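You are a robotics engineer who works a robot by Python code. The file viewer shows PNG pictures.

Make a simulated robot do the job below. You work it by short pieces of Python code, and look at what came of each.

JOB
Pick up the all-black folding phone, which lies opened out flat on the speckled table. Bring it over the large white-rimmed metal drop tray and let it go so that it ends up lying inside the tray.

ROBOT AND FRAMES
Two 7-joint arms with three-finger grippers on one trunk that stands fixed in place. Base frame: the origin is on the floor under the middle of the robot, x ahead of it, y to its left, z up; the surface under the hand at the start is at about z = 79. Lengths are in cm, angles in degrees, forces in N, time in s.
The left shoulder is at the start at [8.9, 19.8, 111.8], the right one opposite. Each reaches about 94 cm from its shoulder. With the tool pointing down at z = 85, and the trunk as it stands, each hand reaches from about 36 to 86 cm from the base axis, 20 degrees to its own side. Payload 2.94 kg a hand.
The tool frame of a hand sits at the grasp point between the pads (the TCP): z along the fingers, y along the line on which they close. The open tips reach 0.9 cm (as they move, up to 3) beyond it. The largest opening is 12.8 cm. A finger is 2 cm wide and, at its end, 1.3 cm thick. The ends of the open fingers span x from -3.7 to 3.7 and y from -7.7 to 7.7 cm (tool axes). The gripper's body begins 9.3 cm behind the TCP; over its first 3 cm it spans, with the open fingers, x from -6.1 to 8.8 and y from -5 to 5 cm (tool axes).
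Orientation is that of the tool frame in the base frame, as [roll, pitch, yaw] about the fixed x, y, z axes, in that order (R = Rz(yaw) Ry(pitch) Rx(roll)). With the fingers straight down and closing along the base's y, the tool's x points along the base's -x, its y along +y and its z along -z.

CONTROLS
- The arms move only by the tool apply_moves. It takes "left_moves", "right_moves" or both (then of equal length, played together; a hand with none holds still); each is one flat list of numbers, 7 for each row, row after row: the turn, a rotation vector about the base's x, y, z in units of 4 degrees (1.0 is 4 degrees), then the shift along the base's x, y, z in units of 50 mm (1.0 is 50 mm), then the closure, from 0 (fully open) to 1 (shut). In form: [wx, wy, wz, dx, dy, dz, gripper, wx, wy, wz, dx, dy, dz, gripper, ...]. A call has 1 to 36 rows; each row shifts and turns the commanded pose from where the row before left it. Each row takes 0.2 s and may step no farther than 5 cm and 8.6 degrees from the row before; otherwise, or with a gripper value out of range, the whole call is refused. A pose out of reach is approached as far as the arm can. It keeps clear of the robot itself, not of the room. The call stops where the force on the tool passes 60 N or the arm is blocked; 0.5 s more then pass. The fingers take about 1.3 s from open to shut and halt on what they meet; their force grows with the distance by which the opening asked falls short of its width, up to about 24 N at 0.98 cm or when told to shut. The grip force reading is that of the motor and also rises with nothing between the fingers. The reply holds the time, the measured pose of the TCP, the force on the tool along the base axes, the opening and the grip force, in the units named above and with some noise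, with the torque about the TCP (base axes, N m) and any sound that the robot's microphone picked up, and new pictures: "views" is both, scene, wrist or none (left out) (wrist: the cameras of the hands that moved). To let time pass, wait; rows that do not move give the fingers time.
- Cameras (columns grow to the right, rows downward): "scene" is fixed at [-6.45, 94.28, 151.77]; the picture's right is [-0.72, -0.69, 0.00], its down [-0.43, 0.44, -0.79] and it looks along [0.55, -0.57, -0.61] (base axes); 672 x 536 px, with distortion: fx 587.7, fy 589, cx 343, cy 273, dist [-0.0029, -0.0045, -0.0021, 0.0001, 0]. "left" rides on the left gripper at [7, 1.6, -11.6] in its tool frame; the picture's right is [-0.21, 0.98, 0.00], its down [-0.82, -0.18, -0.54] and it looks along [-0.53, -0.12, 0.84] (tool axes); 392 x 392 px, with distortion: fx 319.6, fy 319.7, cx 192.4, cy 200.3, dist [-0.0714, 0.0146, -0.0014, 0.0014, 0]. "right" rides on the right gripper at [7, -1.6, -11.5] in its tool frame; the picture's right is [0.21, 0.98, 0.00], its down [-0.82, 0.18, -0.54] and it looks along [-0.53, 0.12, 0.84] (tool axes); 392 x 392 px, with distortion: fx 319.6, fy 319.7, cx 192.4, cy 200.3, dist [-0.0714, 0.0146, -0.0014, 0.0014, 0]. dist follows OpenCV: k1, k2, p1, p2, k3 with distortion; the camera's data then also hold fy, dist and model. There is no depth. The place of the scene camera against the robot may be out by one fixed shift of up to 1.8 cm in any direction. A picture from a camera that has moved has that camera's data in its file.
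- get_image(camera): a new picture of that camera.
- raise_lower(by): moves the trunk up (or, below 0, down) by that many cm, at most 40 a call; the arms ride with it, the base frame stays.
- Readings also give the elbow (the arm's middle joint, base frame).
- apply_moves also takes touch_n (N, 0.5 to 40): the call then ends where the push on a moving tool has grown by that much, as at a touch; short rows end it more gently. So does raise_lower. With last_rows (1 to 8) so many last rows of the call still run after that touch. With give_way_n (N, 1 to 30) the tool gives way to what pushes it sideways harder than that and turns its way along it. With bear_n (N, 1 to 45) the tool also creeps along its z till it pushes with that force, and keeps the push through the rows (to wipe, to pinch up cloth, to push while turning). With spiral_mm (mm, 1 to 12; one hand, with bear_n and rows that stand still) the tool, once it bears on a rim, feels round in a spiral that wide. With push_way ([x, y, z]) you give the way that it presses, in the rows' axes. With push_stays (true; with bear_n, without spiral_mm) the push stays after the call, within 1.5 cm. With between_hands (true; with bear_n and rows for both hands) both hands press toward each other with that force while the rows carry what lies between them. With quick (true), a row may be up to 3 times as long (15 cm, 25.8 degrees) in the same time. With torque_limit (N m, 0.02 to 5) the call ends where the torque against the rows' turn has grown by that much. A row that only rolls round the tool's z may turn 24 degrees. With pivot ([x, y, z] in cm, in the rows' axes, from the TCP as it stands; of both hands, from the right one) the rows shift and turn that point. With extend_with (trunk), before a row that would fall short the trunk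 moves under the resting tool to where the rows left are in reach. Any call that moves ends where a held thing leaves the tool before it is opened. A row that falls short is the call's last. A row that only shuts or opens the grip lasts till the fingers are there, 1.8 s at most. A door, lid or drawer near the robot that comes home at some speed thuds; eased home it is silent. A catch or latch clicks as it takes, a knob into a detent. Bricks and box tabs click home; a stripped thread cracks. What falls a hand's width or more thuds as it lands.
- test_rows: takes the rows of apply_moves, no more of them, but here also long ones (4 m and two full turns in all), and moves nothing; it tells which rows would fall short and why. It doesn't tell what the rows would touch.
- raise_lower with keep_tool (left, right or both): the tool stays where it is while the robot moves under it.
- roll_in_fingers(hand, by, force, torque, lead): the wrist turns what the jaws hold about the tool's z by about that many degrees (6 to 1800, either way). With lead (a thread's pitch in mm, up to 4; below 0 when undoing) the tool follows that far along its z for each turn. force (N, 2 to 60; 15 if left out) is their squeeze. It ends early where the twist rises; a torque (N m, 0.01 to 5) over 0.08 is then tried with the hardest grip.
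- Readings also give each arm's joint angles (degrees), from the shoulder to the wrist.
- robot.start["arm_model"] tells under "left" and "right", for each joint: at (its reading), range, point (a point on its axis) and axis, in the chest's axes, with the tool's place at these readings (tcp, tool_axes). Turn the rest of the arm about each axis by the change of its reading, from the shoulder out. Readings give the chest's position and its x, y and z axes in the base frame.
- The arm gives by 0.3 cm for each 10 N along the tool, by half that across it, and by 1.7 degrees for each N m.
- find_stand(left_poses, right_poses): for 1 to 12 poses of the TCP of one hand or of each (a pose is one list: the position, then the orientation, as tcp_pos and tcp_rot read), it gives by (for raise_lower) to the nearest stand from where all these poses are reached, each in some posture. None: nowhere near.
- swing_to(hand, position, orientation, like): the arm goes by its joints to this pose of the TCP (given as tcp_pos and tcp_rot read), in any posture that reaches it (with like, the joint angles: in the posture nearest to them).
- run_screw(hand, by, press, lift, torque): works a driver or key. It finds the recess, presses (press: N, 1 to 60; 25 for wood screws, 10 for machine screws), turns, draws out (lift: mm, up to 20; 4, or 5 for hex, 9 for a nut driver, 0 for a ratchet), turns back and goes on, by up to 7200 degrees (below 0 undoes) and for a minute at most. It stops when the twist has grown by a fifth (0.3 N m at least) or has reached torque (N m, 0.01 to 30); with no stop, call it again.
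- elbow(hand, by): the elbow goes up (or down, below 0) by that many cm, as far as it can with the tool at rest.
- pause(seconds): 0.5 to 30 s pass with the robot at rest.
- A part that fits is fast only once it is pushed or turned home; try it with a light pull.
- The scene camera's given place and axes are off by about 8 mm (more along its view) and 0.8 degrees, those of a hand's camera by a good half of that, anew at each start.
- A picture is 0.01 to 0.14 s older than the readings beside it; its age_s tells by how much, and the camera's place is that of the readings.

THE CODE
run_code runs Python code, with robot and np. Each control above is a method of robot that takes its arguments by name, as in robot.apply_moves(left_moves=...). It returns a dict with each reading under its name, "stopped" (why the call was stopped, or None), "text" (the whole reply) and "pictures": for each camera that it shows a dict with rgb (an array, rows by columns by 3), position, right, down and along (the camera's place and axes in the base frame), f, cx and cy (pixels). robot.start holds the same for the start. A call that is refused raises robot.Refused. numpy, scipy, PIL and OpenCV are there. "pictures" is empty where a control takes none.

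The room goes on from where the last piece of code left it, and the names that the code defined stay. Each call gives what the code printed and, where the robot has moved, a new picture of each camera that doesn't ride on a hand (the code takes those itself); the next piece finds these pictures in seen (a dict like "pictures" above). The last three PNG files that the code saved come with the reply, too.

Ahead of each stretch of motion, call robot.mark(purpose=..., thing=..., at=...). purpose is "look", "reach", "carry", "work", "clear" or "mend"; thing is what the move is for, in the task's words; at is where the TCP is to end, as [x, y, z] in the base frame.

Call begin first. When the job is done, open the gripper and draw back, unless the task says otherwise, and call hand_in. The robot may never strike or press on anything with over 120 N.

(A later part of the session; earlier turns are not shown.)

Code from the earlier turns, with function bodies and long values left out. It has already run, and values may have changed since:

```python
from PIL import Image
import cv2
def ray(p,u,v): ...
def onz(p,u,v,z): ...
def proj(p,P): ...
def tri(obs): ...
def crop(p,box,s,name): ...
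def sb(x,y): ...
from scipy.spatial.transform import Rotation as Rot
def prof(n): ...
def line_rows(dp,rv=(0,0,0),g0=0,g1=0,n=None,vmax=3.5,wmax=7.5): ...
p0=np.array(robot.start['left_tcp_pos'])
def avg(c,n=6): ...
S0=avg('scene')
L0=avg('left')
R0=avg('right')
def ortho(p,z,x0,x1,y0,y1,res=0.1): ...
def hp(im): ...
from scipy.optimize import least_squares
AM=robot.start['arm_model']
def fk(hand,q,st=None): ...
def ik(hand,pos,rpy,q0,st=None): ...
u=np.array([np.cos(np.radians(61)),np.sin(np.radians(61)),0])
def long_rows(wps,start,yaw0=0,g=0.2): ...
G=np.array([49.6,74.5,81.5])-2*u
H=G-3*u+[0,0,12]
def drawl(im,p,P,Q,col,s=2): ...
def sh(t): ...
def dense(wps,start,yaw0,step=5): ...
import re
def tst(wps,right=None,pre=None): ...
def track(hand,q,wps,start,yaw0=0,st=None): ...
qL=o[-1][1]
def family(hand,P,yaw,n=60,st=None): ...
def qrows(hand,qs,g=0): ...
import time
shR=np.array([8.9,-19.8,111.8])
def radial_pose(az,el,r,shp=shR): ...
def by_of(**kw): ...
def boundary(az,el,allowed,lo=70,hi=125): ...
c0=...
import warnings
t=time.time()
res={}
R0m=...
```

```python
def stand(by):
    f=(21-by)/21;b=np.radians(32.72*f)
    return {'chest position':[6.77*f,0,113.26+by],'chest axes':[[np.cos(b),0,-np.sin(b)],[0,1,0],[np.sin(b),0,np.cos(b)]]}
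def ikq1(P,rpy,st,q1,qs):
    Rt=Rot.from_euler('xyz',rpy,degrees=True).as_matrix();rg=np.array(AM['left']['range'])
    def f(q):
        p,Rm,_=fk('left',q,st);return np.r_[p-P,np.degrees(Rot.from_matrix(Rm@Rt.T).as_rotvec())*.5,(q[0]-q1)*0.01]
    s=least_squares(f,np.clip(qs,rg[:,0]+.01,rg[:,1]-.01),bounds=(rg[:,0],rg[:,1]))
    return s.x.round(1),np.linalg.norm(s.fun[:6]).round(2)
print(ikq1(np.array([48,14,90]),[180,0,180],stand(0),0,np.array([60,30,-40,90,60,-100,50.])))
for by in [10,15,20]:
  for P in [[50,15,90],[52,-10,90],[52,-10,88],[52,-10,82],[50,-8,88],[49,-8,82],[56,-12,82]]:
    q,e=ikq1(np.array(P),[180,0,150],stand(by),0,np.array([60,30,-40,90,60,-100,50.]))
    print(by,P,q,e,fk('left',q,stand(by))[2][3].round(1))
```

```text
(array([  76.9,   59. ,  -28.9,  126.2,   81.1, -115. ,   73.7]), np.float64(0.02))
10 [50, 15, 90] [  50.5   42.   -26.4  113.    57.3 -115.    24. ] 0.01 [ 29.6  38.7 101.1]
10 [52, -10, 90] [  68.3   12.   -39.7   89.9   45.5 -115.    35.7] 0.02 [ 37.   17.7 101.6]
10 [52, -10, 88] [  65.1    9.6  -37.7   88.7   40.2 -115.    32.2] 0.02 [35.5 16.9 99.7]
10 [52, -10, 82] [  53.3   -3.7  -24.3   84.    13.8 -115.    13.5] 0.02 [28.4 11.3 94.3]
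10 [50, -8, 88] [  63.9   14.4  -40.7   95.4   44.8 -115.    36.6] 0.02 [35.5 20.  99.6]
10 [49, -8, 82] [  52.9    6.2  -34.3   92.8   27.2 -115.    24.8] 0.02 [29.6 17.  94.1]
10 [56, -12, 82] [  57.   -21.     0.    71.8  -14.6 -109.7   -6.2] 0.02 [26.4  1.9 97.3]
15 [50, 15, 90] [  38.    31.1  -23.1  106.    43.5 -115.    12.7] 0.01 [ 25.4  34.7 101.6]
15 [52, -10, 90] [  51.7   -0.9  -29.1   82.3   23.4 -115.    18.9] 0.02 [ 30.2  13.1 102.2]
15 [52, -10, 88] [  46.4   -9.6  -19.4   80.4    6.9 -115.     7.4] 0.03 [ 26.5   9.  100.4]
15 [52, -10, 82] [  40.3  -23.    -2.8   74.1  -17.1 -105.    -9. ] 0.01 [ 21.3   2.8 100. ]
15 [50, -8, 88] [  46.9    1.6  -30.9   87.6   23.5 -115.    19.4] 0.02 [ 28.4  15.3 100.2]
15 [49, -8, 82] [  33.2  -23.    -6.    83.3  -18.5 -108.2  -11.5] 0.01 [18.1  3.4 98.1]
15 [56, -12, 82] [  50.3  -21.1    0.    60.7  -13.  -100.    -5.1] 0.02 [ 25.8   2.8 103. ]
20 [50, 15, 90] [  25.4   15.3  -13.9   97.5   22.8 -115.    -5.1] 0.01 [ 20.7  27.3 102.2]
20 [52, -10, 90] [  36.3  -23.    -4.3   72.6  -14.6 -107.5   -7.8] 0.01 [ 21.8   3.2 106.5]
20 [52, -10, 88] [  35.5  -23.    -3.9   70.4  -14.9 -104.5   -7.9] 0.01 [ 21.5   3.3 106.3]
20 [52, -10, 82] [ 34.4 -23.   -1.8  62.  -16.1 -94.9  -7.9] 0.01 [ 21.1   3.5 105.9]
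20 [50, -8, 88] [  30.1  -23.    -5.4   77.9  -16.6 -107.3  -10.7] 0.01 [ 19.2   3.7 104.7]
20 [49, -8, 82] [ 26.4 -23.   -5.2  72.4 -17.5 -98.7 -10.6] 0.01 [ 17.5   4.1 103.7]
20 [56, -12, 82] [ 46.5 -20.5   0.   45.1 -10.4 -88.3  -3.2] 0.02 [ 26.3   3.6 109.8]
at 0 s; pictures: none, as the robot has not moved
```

```python
for x in [42,44,46,48,50,52]:
  for z in [88,90,92]:
    a,t=tst([([x,35,z],30),([x,-12,z],-30)]);b,t2=tst([([x,35,z],30),([x,-12,z],-30)],right=((20,-10,30),(0,-70,0)))
    print(x,z,a,t[t.find('('):][:75],'| right away:',b,t2[t2.find('('):][:75])
```

```text
42 88 [42.  11.5 88. ] (row 16: the arm would meet the robot's body; short by 0.9 cm and 1.0 degre | right away: [42.  11.5 88. ] (row 16: the arm would meet the robot's body; short by 1.0 cm and 1.0 degre
42 90 [42.   6.8 90. ] (row 17: the arm would meet the robot's body; short by 4.3 cm and 5.0 degre | right away: [42.   6.8 90. ] (row 17: the arm would meet the robot's body; short by 4.2 cm and 5.0 degre
42 92 [42.   6.8 92. ] (row 17: the arm would meet the robot's body; short by 3.1 cm and 4.0 degre | right away: [42.   6.8 92. ] (row 17: the arm would meet the robot's body; short by 3.1 cm and 4.0 degre
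44 88 [44.  11.5 88. ] (row 16: the arm would meet the robot's body; short by 1.7 cm and 2.0 degre | right away: [44.  11.5 88. ] (row 16: the arm would meet the robot's body; short by 1.8 cm and 2.0 degre
44 90 [44.  11.5 90. ] (row 16: the arm would meet the robot's body; short by 1.0 cm and 1.0 degre | right away: [44.  11.5 90. ] (row 16: the arm would meet the robot's body; short by 0.9 cm and 1.0 degre
44 92 [44.   6.8 92. ] (row 17: the arm would meet the robot's body; short by 3.8 cm and 5.0 degre | right away: [44.   6.8 92. ] (row 17: the arm would meet the robot's body; short by 3.8 cm and 5.0 degre
46 88 [46.  11.5 88. ] (row 16: the arm would meet the robot's body; short by 3.2 cm and 4.0 degre | right away: [46.  11.5 88. ] (row 16: the arm would meet the robot's body; short by 2.8 cm and 4.0 degre
46 90 [46.  11.5 90. ] (row 16: the arm would meet the robot's body; short by 1.1 cm and 2.0 degre | right away: [46.  11.5 90. ] (row 16: the arm would meet the robot's body; short by 1.2 cm and 2.0 degre
46 92 [46.   6.8 92. ] (row 17: the arm would meet the robot's body; short by 4.7 cm and 6.0 degre | right away: [46.   6.8 92. ] (row 17: the arm would meet the robot's body; short by 4.7 cm and 6.0 degre
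48 88 [48.  11.5 88. ] (row 16: the arm would meet the robot's body; short by 4.5 cm and 6.0 degre | right away: [48.  11.5 88. ] (row 16: the arm would meet the robot's body; short by 4.1 cm and 5.0 degre
48 90 [48.  11.5 90. ] (row 16: the arm would meet the robot's body; short by 2.3 cm and 3.0 degre | right away: [48.  11.5 90. ] (row 16: the arm would meet the robot's body; short by 2.3 cm and 3.0 degre
48 92 [48.  11.5 92. ] (row 16: the arm would meet the robot's body; short by 1.0 cm and 1.0 degre | right away: [48.  11.5 92. ] (row 16: the arm would meet the robot's body; short by 1.2 cm and 1.0 degre
50 88 [50.  16.2 88. ] (row 15: the arm would meet the robot's body; short by 0.9 cm and 1.0 degre | right away: [50.  16.2 88. ] (row 15: the arm would meet the robot's body; short by 0.6 cm and 1.0 degre
50 90 [50.  11.5 90. ] (row 16: the arm would meet the robot's body; short by 3.6 cm and 5.0 degre | right away: [50.  11.5 90. ] (row 16: the arm would meet the robot's body; short by 3.7 cm and 5.0 degre
50 92 [50.  11.5 92. ] (row 16: the arm would meet the robot's body; short by 2.3 cm and 3.0 degre | right away: [50.  11.5 92. ] (row 16: the arm would meet the robot's body; short by 2.3 cm and 3.0 degre
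52 88 [52.  16.2 88. ] (row 15: the arm would meet the robot's body; short by 2.4 cm and 3.0 degre | right away: [52.  16.2 88. ] (row 15: the arm would meet the robot's body; short by 2.3 cm and 3.0 degre
52 90 [52.  16.2 90. ] (row 15: the arm would meet the robot's body; short by 0.6 cm and 1.0 degre | right away: [52.  16.2 90. ] (row 15: the arm would meet the robot's body; short by 1.2 cm and 1.0 degre
52 92 [52.  11.5 92. ] (row 16: the arm would meet the robot's body; short by 3.8 cm and 5.0 degre | right away: [52.  11.5 92. ] (row 16: the arm would meet the robot's body; short by 3.8 cm and 5.0 degre
at 0 s; pictures: scene
```

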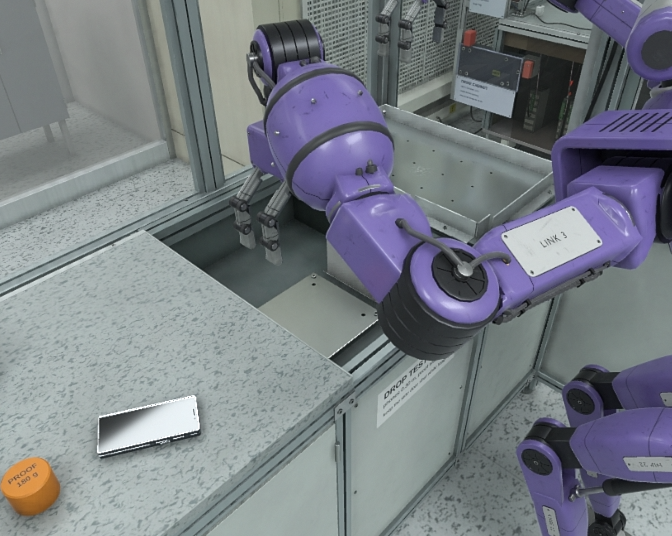

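```python
def tst2(wps,pre=None):
    pre=pre or [(H,61),(G,61),(G-2*u+[0,0,8],61)]
    W=pre+dense(wps,pre[-1][0],pre[-1][1])
    t=sh(robot.test_rows(left_moves=long_rows(W,p0))['text'])
    m=re.search(r'left hand FS: row (\d+).*?: (.*?); short by ([\d.]+) cm',t)
    if not m: return 'ok'
    i=int(m.group(1))-1;d=float(m.group(3));a,b=W[i-1],W[i];f=1-d/np.linalg.norm(b[0]-a[0])
    Pf=(a[0]+(b[0]-a[0])*f,a[1]+(b[1]-a[1])*f)
    o=track('left',qL,W[len(pre):i]+[Pf],pre[-1][0],61)
    return Pf[0].round(1),round(Pf[1]),o[-1][1],m.group(2)
for x,z in [(42,88),(42,92),(52,88),(52,92),(48,96),(48,100),(48,105),(48,86),(48,84),(38,84),(38,90),(56,96),(60,100)]:
    print(tst2([([x,35,z],30),([x,-12,z],-30)]))
for yaw in [61,0,-60,-110]:
    print(tst2([([48,35,90],yaw),([48,-12,90],yaw)]))
```

```text
(array([42. , 12.4, 88. ]), 1, array([  73.9,   58.6,  -31.6,  136.6,   81.1, -113.9,   84.7]), "the arm would meet the robot's body")
(array([42. ,  9.9, 92. ]), -2, array([  83.8,   57.2,  -34.7,  135.7,   88.3, -114.7,   88.2]), "the arm would meet the robot's body")
(array([52. , 18.6, 88. ]), 9, array([  72.3,   62.3,  -26. ,  118.9,   77.2, -112. ,   70.3]), "the arm would meet the robot's body")
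(array([52. , 15.3, 92. ]), 5, array([  80.8,   60.1,  -29.1,  118.7,   81.9, -115. ,   72.4]), "the arm would meet the robot's body")
(array([48. , 10.5, 96. ]), -1, array([  90.9,   58.9,  -35.1,  124.4,   90.8, -115. ,   80.3]), "the arm would meet the robot's body")
(array([ 48. ,   9.2, 100. ]), -3, array([-19.7, 147. ,  64.4, 115. , 119.8, -71.9,  63.4]), "the arm would meet the robot's body")
(array([ 48. ,   8.1, 105. ]), -4, array([-19.4, 147. ,  71.5, 111.2, 122.8, -79.6,  62.2]), "the arm would meet the robot's body")
(array([48. , 17.2, 86. ]), 7, array([  68.4,   62. ,  -26.7,  126.3,   76.2, -111. ,   74.3]), "the arm would meet the robot's body")
(array([48. , 19.3, 84. ]), 10, array([  63.4,   63.6,  -24.7,  125.8,   73.9, -108.7,   72.9]), "the arm would meet the robot's body")
(array([38. , 14.7, 84. ]), 4, array([  61.8,   59.9,  -28.3,  143.3,   74.5, -113. ,   85.9]), "the arm would meet the robot's body")
(array([38., 10., 90.]), -2, array([  79.8,   56.2,  -35. ,  142.7,   86.7, -115. ,   93.7]), "the arm would meet the robot's body")
(array([56. , 17.1, 96. ]), 7, array([  88. ,   62.8,  -31.3,  110.1,   85. , -115. ,   68.6]), "the arm would meet the robot's body")
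(array([55. , 49.6, 95.7]), 43, array([  51.9,   88.4,   -1.5,   88.9,   86. , -105.9,   55.7]), "the arm would meet the robot's body")
(array([48. , 13.8, 90. ]), 61, array([  77.2,   58.8,  -29.3,  126.2,   81.2, -115. ,  135. ]), "the arm would meet the robot's body")
(array([48. , 13.8, 90. ]), 0, array([  77.3,   59. ,  -29.5,  126.2,   81.3, -114.8,   74. ]), "the arm would meet the robot's body")
(array([48. , 13.8, 90. ]), -60, array([  77.6,   59.4,  -30. ,  126.2,   81.5, -114.3,   14.1]), "the arm would meet the robot's body")
(array([48. , 13.9, 90. ]), -110, array([  77.6,   59.7,  -30. ,  126.2,   81.6, -114.1,  -36. ]), "the arm would meet the robot's body")
at 0 s; pictures: scene
```

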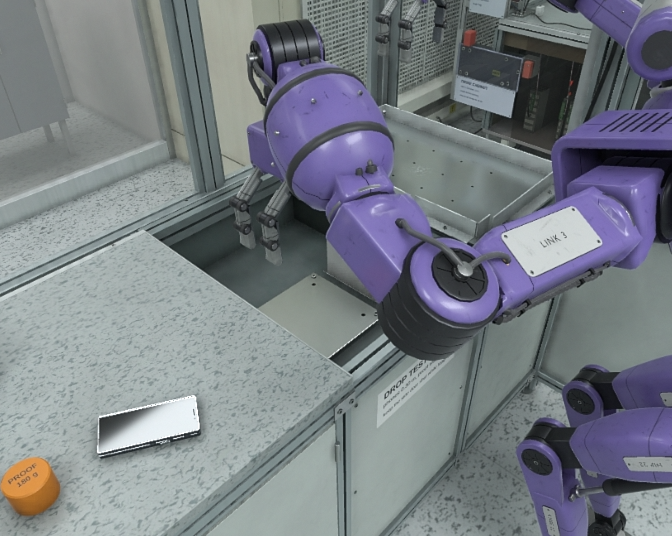

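```python
gpre=0.28
rows=line_rows(H-p0,(0,0,61),0,gpre)
print(robot.test_rows(left_moves=rows+line_rows(G-H,(0,0,0),gpre,gpre))['text'])
robot.mark(purpose='reach',thing='all-black folding phone',at=[float(x) for x in G.round(1)])
r=robot.apply_moves(left_moves=rows,views='wrist')
print(r['text'])
L1=avg('left');S1=avg('scene')
crop(L1,(0,0,392,392),3,'a.png');crop(S1,(40,220,300,480),4,'b.png')
```

```text
every row is in reach
time_s: 3.5
left_tcp_pos: [47.4, 70.18, 93.33]
left_tcp_rot: [-180.0, -0.3, -118.9]
left_wrist_force: [0.3, 0.2, -0.3]
left_moment: [-0.04, -0.01, 0.01]
left_grip_width: 9.16
left_grip_force: 0.0
left_joint angles: [-1.5, 110.4, 13.5, 59.5, 116.5, -80.5, 36.3]
left_elbow: [17.97, 53.77, 121.49]
right_tcp_pos: [63.0, -3.75, 114.33]
right_tcp_rot: [-179.9, 0.2, 180.0]
right_wrist_force: [0.6, 0.4, -1.0]
right_moment: [-0.02, 0.0, 0.01]
right_grip_width: 12.77
right_grip_force: 0.0
right_joint angles: [132.3, 50.3, -61.3, 77.0, -79.4, 113.1, -119.7]
right_elbow: [44.97, -28.9, 124.51]
left joints allow a turn about the tool's z of: [210.0, -130.0]
trunk travel left (down, up): [-33.7, 21.0]
chest position: [6.61, 0.09, 113.04]
chest axes: [[0.841, -0.0001, -0.541], [0.0, 1.0, -0.0002], [0.541, 0.0001, 0.841]]
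at 4 s; pictures: scene, a.png, b.png
```

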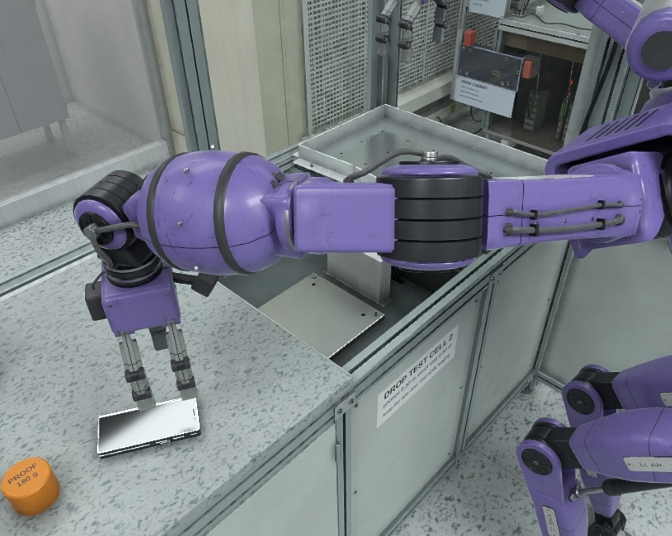

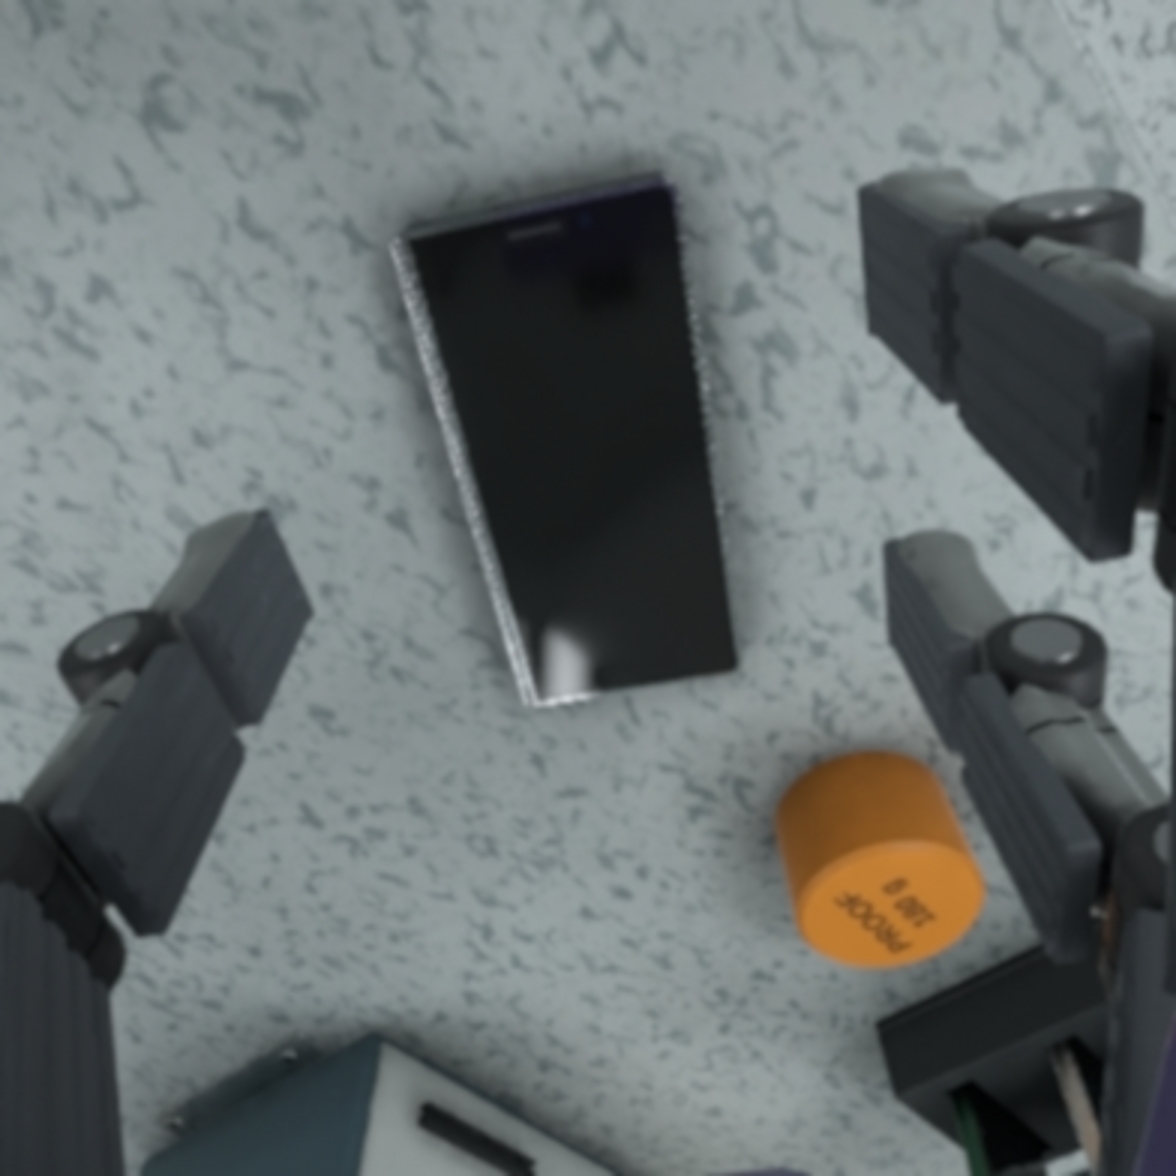

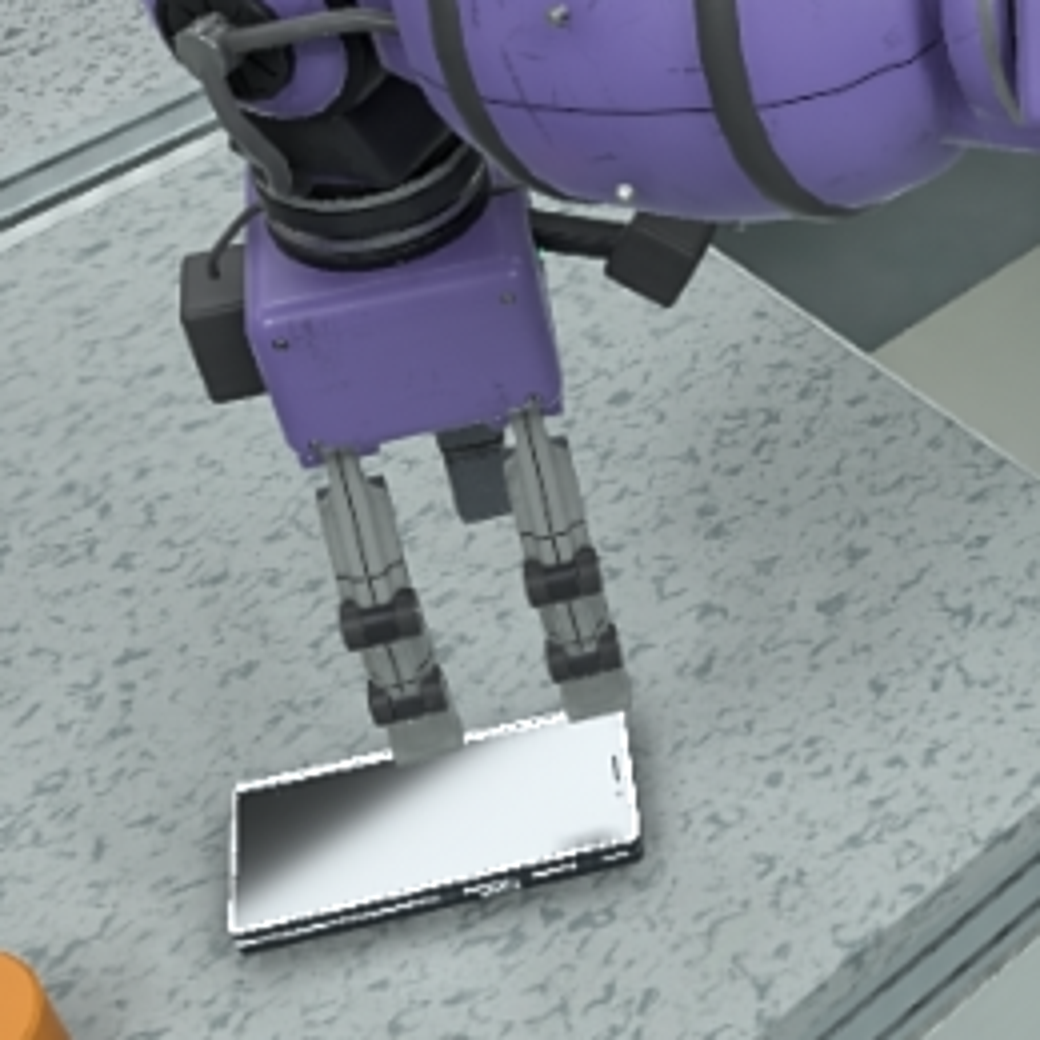

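```python
st1=r
c3=lambda x,y:((x-1)/3,(y-1)/3)
for z in [79.5,80,80.5]:
    C=np.array([onz(L1,*c3(*c),z) for c in [(392,242),(676,183),(739,668),(528,711)]])
    ax=(C[2]+C[3]-C[0]-C[1])/2
    print(z,C.mean(0).round(2),'len',np.linalg.norm(ax).round(2),'w',np.linalg.norm(C[1]-C[0]).round(2),np.linalg.norm(C[2]-C[3]).round(2),'ang',np.degrees(np.arctan2(ax[1],ax[0])).round(1))
for z in [78,78.5,79,79.5,80]:
    A=hp(ortho(L1,z,30,90,45,90));B=hp(ortho(L0,z,30,90,45,90));o=[]
    for x,y in [(47,61.5),(53,60),(58,62),(43,63)]:
        i=int((90-x)*10);j=int((90-y)*10)
        m=cv2.matchTemplate(A[i-40:i+40,j-40:j+40],B[i-20:i+20,j-20:j+20],cv2.TM_CCOEFF_NORMED);_,mx,_,loc=cv2.minMaxLoc(m)
        o.append((round(mx,2),-(loc[1]-20)/10,-(loc[0]-20)/10))
    print(z,o)
Rt=Rot.from_euler('xyz',r['left_tcp_rot'],degrees=True).as_matrix();T=np.array(r['left_tcp_pos'])
for uv,sg in [((267,511),-1),((314,611),-1),((860,187),1),((868,330),1),((884,543),1),((888,672),1)]:
    o,d=ray(L1,*c3(*uv));o=Rt.T@(o-T);d=Rt.T@d
    print((o+d*(sg*r['left_grip_width']/2-o[1])/d[1]).round(2))
Image.fromarray(ortho(L1,80,38,62,62,86,0.03)).save('a.png')
crop(S1,(280,80,560,200),5,'b.png')
```

```text
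79.5 [50.33 74.15 79.5 ] len 15.42 w 7.34 7.24 ang 59.8
80 [50.17 73.97 80.  ] len 15.12 w 7.2 7.1 ang 59.8
80.5 [50.02 73.79 80.5 ] len 14.81 w 7.05 6.96 ang 59.8
78 [(0.25, -1.2, -1.4), (0.53, 0.4, -1.8), (0.3, -0.7, 2.0), (0.2, -1.8, 0.4)]
78.5 [(0.27, -0.3, -1.9), (0.58, 0.3, -1.5), (0.31, 0.7, 0.0), (0.2, 0.5, -1.4)]
79 [(0.29, -2.0, 0.0), (0.59, 0.4, -1.2), (0.29, 0.6, 0.2), (0.18, 0.4, -1.2)]
79.5 [(0.32, -2.0, 0.2), (0.57, 0.3, -1.0), (0.19, -1.0, 1.4), (0.17, 0.2, -1.3)]
80 [(0.33, -2.0, 0.4), (0.54, 0.3, -0.7), (0.24, 0.3, -0.5), (0.21, 0.2, -1.1)]
[ 1.39 -4.58  1.8 ]
[-0.61 -4.58  1.91]
[4.47 4.58 0.6 ]
[2.66 4.58 0.7 ]
[-0.48  4.58  0.51]
[-3.02  4.58  0.69]
at 4 s; pictures: a.png, b.png
```

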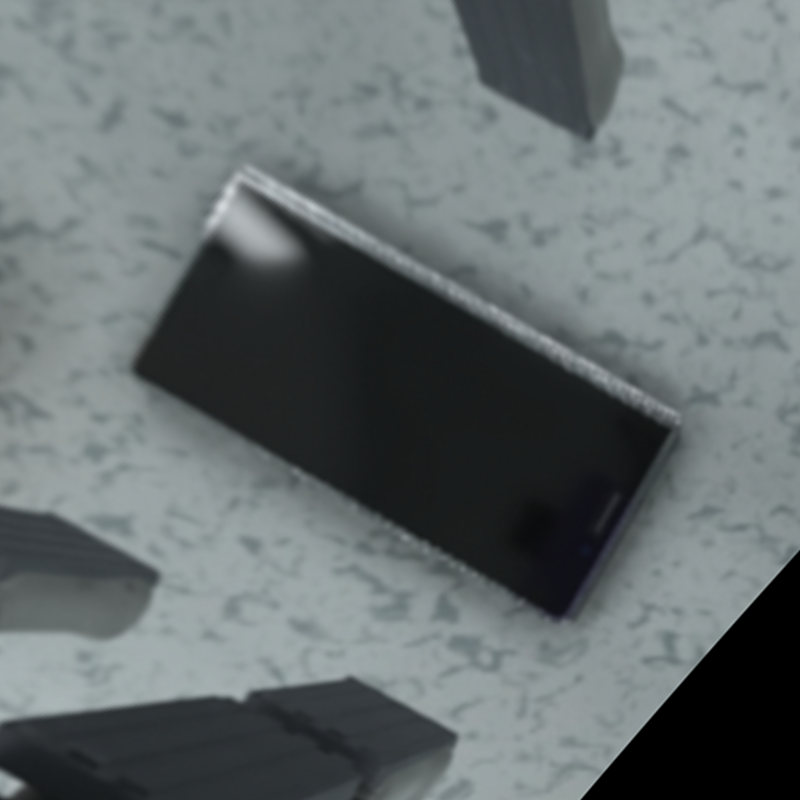

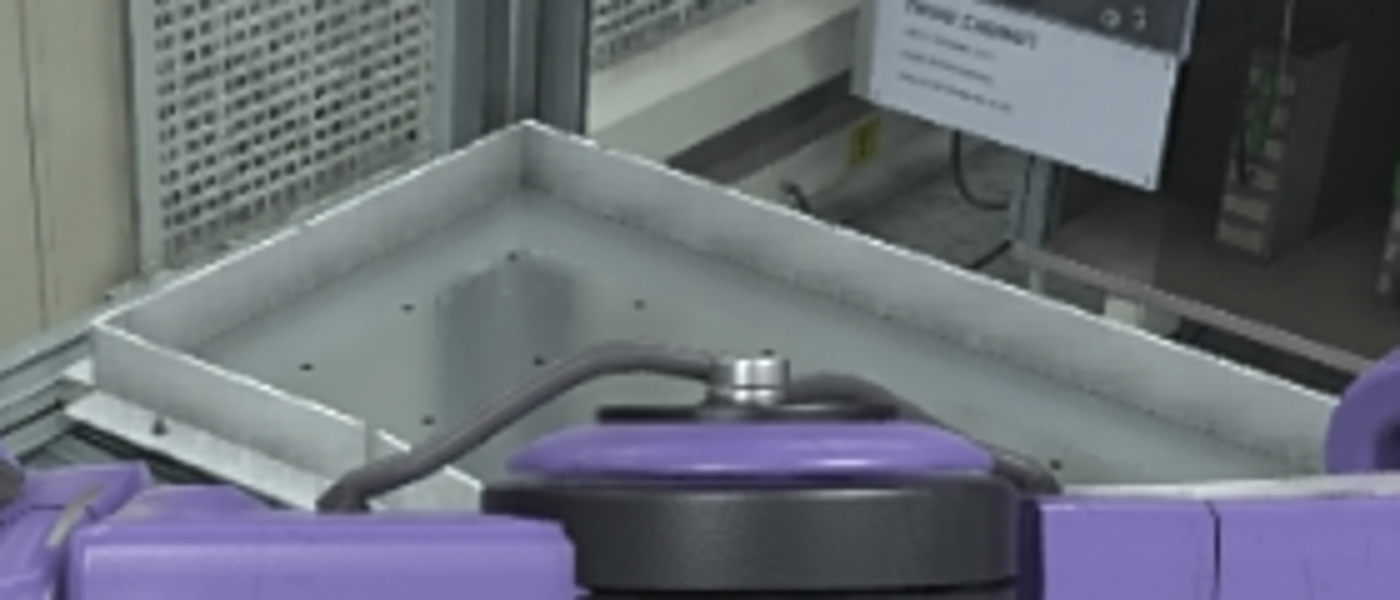

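```python
def matches(Pa,Pb,pts,z=79,off=(0,0),rad=20,half=22,thr=0.6):
    A=hp(ortho(Pa,z,30,105,40,100));B=hp(ortho(Pb,z,30,105,40,100));out=[]
    for x,y in pts:
        i=int(round((105-x)*10));j=int(round((100-y)*10));i2=i-int(off[0]*10);j2=j-int(off[1]*10)
        ua=proj(Pa,np.array([[x+a,y+b,z] for a in(-2.4,2.4) for b in (-2.4,2.4)]))
        if (ua<0).any() or (ua>391).any(): continue
        w=B[i2-half-rad:i2+half+rad,j2-half-rad:j2+half+rad]
        if min(w.shape)<2*(half+rad): continue
        m=cv2.matchTemplate(w,A[i-half:i+half,j-half:j+half],cv2.TM_CCOEFF_NORMED);_,mx,_,loc=cv2.minMaxLoc(m)
        if mx>thr:
            xb=105-(i2+loc[1]-rad)/10;yb=100-(j2+loc[0]-rad)/10
            out.append((Pa,proj(Pa,np.array([x,y,z]))[0],Pb,proj(Pb,np.array([xb,yb,z]))[0],(x,y,round(xb-x,1),round(yb-y,1))))
    return out
grid=[(x,y) for x in range(40,92,3) for y in range(49,94,3)]
M0=matches(L0,S0,grid,off=(3.3,0),thr=.75);M1=matches(L1,S0,grid,off=(3,0),thr=.7)
print(len(M0),len(M1),[m[4] for m in M1])
def adj(p,x):
    q=dict(p);B=np.array([p['right'],p['down'],p['along']]).T
    q['position']=p['position']+B@x[:3];B2=B@Rot.from_rotvec(np.radians(x[3:6])).as_matrix()
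    q['right'],q['down'],q['along']=B2.T;return q
camT=dict(L0);camT.update(position=np.array([7,1.55,-11.55]))
for k in ['right','down','along']: camT[k]=np.diag([-1,1,-1])@L0[k]
c2=lambda x,y:((x-.5)/2,(y-.5)/2)
tips1=[(c3(267,511),1,-1),(c3(314,611),-1,-1),(c3(860,187),3.7,1),(c3(868,330),1.7,1),(c3(884,543),-1.7,1)]
crop(L0,(0,0,392,392),3,'a.png')
im=np.clip(L1['rgb'].astype(float)*1.8,0,255).astype(np.uint8)
Image.fromarray(im[40:300,260:392]).resize((132*5,260*5),Image.BICUBIC).save('b.png')
def resid(x):
    o=[]
    for Pa,ua,Pb,ub,_ in M0+M1:
        o+=list((onz(adj(Pa,x[:6]),*ua,x[12])-onz(adj(Pb,x[6:12]),*ub,x[12]))[:2]/0.12)
    c=adj(camT,x[:6])
    for uv,tx,sg in tips1:
        o+=list((proj(c,np.array([tx,sg*x[14],x[13]]))[0]-uv)/2.0)
    o+=list(x[:3]/.35)+list(x[3:6]/.35)+list(x[6:9]/1.3)+list(x[9:12]/.6)+[(x[12]-79)/.6,(x[14]-4.6)/.1]
    return np.array(o)
s=least_squares(resid,np.r_[np.zeros(12),79,1.8,4.6],loss='soft_l1',diff_step=None,x_scale=1.0,jac='3-point')
X=s.x;print(X.round(2),np.sqrt(np.diag(np.linalg.inv(s.jac.T@s.jac))).round(2));print(s.fun[-24:].round(1),np.std(s.fun[:-24]))
L1c=adj(L1,X[:6]);Sc=adj(S0,X[6:12])
a8=lambda x,y:(80+(x-3.5)/8,380+(y-3.5)/8)
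for cl,cs in zip([(392,242),(676,183),(739,668),(528,711)],[(922,117),(962,398),(138,590),(147,292)]):
    print(tri([(L1c,*c3(*cl)),(Sc,*a8(*cs))]))
```

```text
95 31 [(49, 82, 1.1, -2.0), (52, 61, 3.0, 1.1), (52, 70, 4.6, 2.0), (52, 73, 4.5, 2.0), (52, 76, 2.8, -1.2), (52, 85, 2.7, 0.3), (55, 61, 2.9, 1.1), (55, 64, 2.9, 1.0), (55, 73, 4.5, 2.0), (55, 76, 2.9, -0.9), (55, 82, 4.6, -1.6), (55, 85, 2.5, 0.3), (58, 64, 2.8, 1.0), (58, 76, 3.7, 0.5), (58, 85, 2.4, 0.3), (61, 76, 2.5, 0.7), (61, 79, 2.4, 0.5), (61, 82, 2.4, 0.4), (61, 85, 2.3, 0.4), (61, 88, 2.2, 0.2), (64, 79, 2.3, 0.6), (64, 82, 2.3, 0.5), (64, 85, 2.2, 0.3), (67, 79, 2.2, 0.6), (67, 82, 2.1, 0.5), (67, 85, 2.1, 0.4), (70, 79, 2.1, 0.6), (70, 82, 2.0, 0.5), (70, 85, 1.9, 0.4), (73, 82, 1.9, 0.5), (76, 82, 1.8, 0.5)]
[ 1.000e-01  1.900e-01  5.600e-01  1.100e-01 -1.000e-01  1.600e-01
  2.020e+00 -3.000e-02  8.400e-01 -6.400e-01  2.400e-01  6.900e-01
  8.043e+01  2.110e+00  4.660e+00] [0.06 0.31 0.49 0.16 0.17 0.15 0.41 0.47 0.52 0.11 0.26 0.12 0.62 0.58
 0.08]
[ 0.  -0.5 -0.1  0.3 -0.3  0.2  0.1  0.8 -0.3 -0.3  0.3  0.5  1.6  0.3
 -0.3  0.5  1.6 -0.   0.6 -1.1  0.4  1.2  2.4  0.6] 3.062970377170552
(array([49.  , 65.84, 81.83]), [0.09, 0.09])
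(array([43.33, 69.14, 81.68]), [0.14, 0.14])
(array([50.43, 81.12, 81.54]), [0.03, 0.03])
(array([55.96, 77.89, 81.89]), [0.07, 0.07])
at 4 s; pictures: a.png, b.png
```

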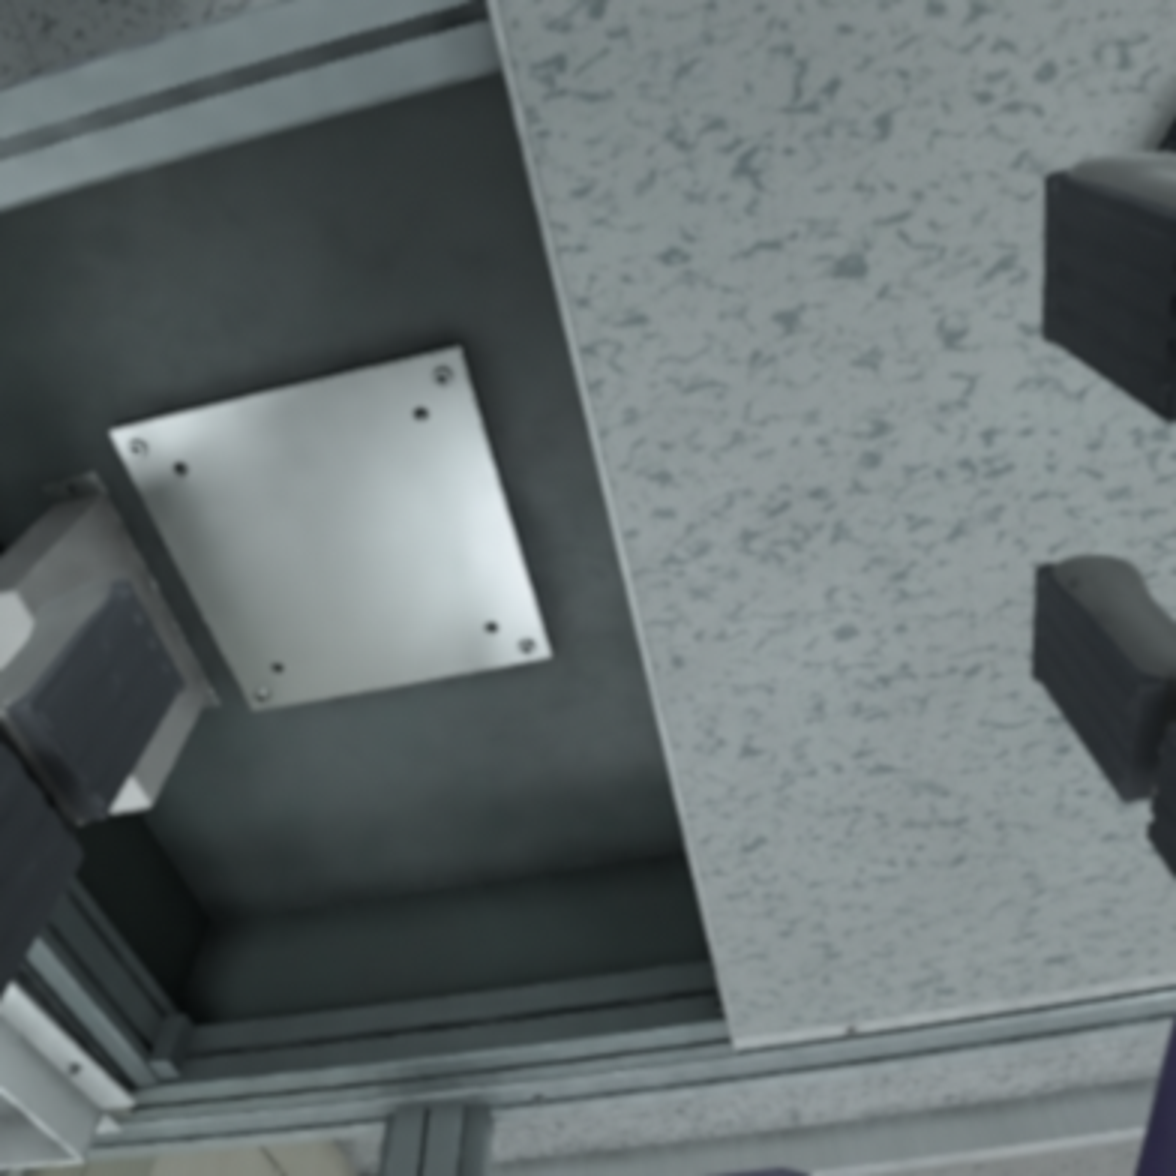

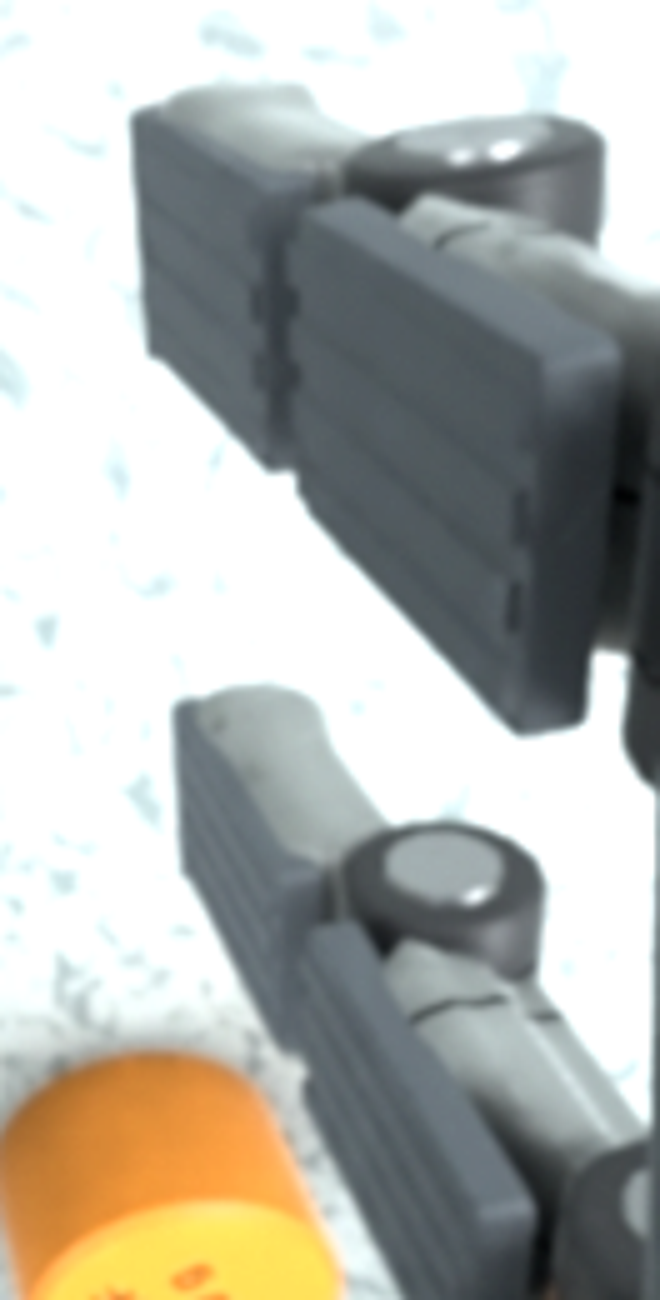

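```python
M1=[m for m in M1 if np.linalg.norm((onz(adj(m[0],X[:6]),*m[1],X[12])-onz(adj(m[2],X[6:12]),*m[3],X[12]))[:2])<0.45]
M0=M0[::3]
tips0=[(c3(125,578),1,-1),(c3(186,686),-1,-1),(c3(1046,176),3.7,1),(c3(1043,335),1.7,1),(c3(1036,567),-1.7,1),(c3(1033,675),-3.7,1)]
tips1.append(((260+(180-2)/5,40+(870-2)/5),-3.7,1))
def resid2(x):
    c=adj(camT,x[:6]);o=[]
    for uv,tx,sg in tips0: o+=list((proj(c,np.array([tx,sg*(x[14]+1.82),x[15]]))[0]-uv)/2.0)
    return np.r_[resid(x),o,(x[15]-0.85)/.15]
s=least_squares(resid2,np.r_[X,0.9],loss='soft_l1',jac='3-point')
np.set_printoptions(suppress=True,linewidth=160)
X=s.x;print(X.round(2),'\n',np.sqrt(np.diag(np.linalg.inv(s.jac.T@s.jac))).round(2));print(s.fun[-39:].round(1),np.std(s.fun[:-39]))
L1c=adj(L1,X[:6]);Sc=adj(S0,X[6:12]);C=[]
for cl,cs in zip([(392,242),(676,183),(739,668),(528,711)],[(922,117),(962,398),(138,590),(147,292)]):
    C.append(tri([(L1c,*c3(*cl)),(Sc,*a8(*cs))])[0])
C=np.array(C);ax=(C[2]+C[3]-C[0]-C[1])/2
print(C,C.mean(0),np.linalg.norm(ax),np.linalg.norm(C[1]-C[0]),np.degrees(np.arctan2(ax[1],ax[0])))
sb2=lambda x,y:(280+(x-2)/5,80+(y-2)/5)
print('far-left rim',tri([(Sc,*sb2(95,324)),(R0,166,258.5)]))
print('gap',tri([(Sc,*sb(275,580)),(R0,217,34)]))
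for hs,hr in [((271,414),(149,211)),((413,471),(154,83)),((308,540),(283,108)),((507,407),(25,63))]:
    print(tri([(Sc,*sb(*hs)),(R0,*c2(*hr))]))
```

```text
[ 0.1   0.05  0.82 -0.02 -0.13  0.22  2.18  0.26  0.44 -0.61  0.14  0.77 79.87  2.27  4.62  0.83] 
 [0.05 0.09 0.17 0.17 0.15 0.14 0.45 0.27 0.39 0.13 0.28 0.11 0.27 0.18 0.06 0.15]
[ 0.1 -0.5 -0.   0.4 -0.3 -0.3  0.2  0.6 -0.2 -0.2  0.2  0.1  0.3  0.2  2.4 -0.1 -0.4  0.6  1.7  0.2  0.3 -1.   0.2  1.3  1.4  0.2  0.1  0.1 -0.2 -0.1  0.1
 -0.6  0.   0.6 -0.  -0.1 -0.3 -0.1 -0.1] 0.2536174606820059
[[49.14 65.93 81.32]
 [43.41 69.27 81.18]
 [50.61 81.36 81.03]
 [56.21 78.11 81.36]] [49.8425 73.6675 81.2225] 14.077268023306225 6.633860113086495 59.54580507003029
far-left rim (array([96.92, -1.18, 82.39]), [0.0, 0.0])
gap (array([59.1 , -1.42, 82.27]), [0.07, 0.07])
(array([ 73.19, -19.61,  78.42]), [0.04, 0.04])
(array([ 64.15, -19.56,  78.48]), [0.05, 0.05])
(array([ 63.98, -10.68,  78.42]), [0.04, 0.04])
(array([ 64.55, -28.4 ,  78.45]), [0.03, 0.03])
at 4 s; pictures: none, as the robot has not moved
```

```python
u=np.array([np.cos(np.radians(59.6)),np.sin(np.radians(59.6)),0])
G=np.array([49.85,73.67,82.95])-1.2*u
cur=np.array(st1['left_tcp_pos'])
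d=G-cur;print(G,d)
n=7;s_=prof(n);rows=[]
lat=np.clip(s_/0.75,0,1)
for i in range(n):
    dl=lat[i+1]-lat[i];dz=s_[i+1]-s_[i]
    rows+=[0,0,-1.5*dl/4,d[0]*dl/5,d[1]*dl/5,d[2]*dz/5,gpre]
rows=[float(x) for x in rows]
t=robot.test_rows(left_moves=rows)['text'];print(t)
if 'every row' in t:
    robot.mark(purpose='reach',thing='all-black folding phone',at=[float(x) for x in G.round(1)])
    r=robot.apply_moves(left_moves=rows,views='wrist');print(r['text']);st2=r
    L2=avg('left');S2=avg('scene')
    crop(L2,(0,0,392,392),3,'a.png');crop(S2,(60,320,240,480),6,'b.png')
```

```text
[49.24275948 72.6349836  82.95      ] [  1.84275948   2.4549836  -10.38      ]
every row is in reach
time_s: 5.7
left_tcp_pos: [49.15, 72.69, 83.2]
left_tcp_rot: [179.9, 0.1, -120.5]
left_wrist_force: [-0.4, 0.5, 0.0]
left_moment: [0.03, -0.03, -0.01]
left_grip_width: 9.16
left_grip_force: 0.2
left_joint angles: [43.7, 90.1, -13.9, 50.3, 90.8, -85.0, 32.3]
left_elbow: [20.82, 54.6, 109.91]
right_tcp_pos: [63.04, -3.76, 114.31]
right_tcp_rot: [-179.9, 0.1, 180.0]
right_wrist_force: [0.1, 0.4, -0.2]
right_moment: [0.02, 0.02, 0.0]
right_grip_width: 12.77
right_grip_force: 0.1
right_joint angles: [132.2, 50.3, -61.4, 77.1, -79.4, 113.0, -119.7]
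right_elbow: [44.97, -28.9, 124.51]
left joints allow a turn about the tool's z of: [200.0, -140.0]
trunk travel left (down, up): [-33.7, 21.0]
chest position: [6.63, 0.08, 113.09]
chest axes: [[0.8411, -0.0001, -0.5408], [0.0, 1.0, -0.0001], [0.5408, 0.0001, 0.8411]]
at 6 s; pictures: scene, a.png, b.png
```

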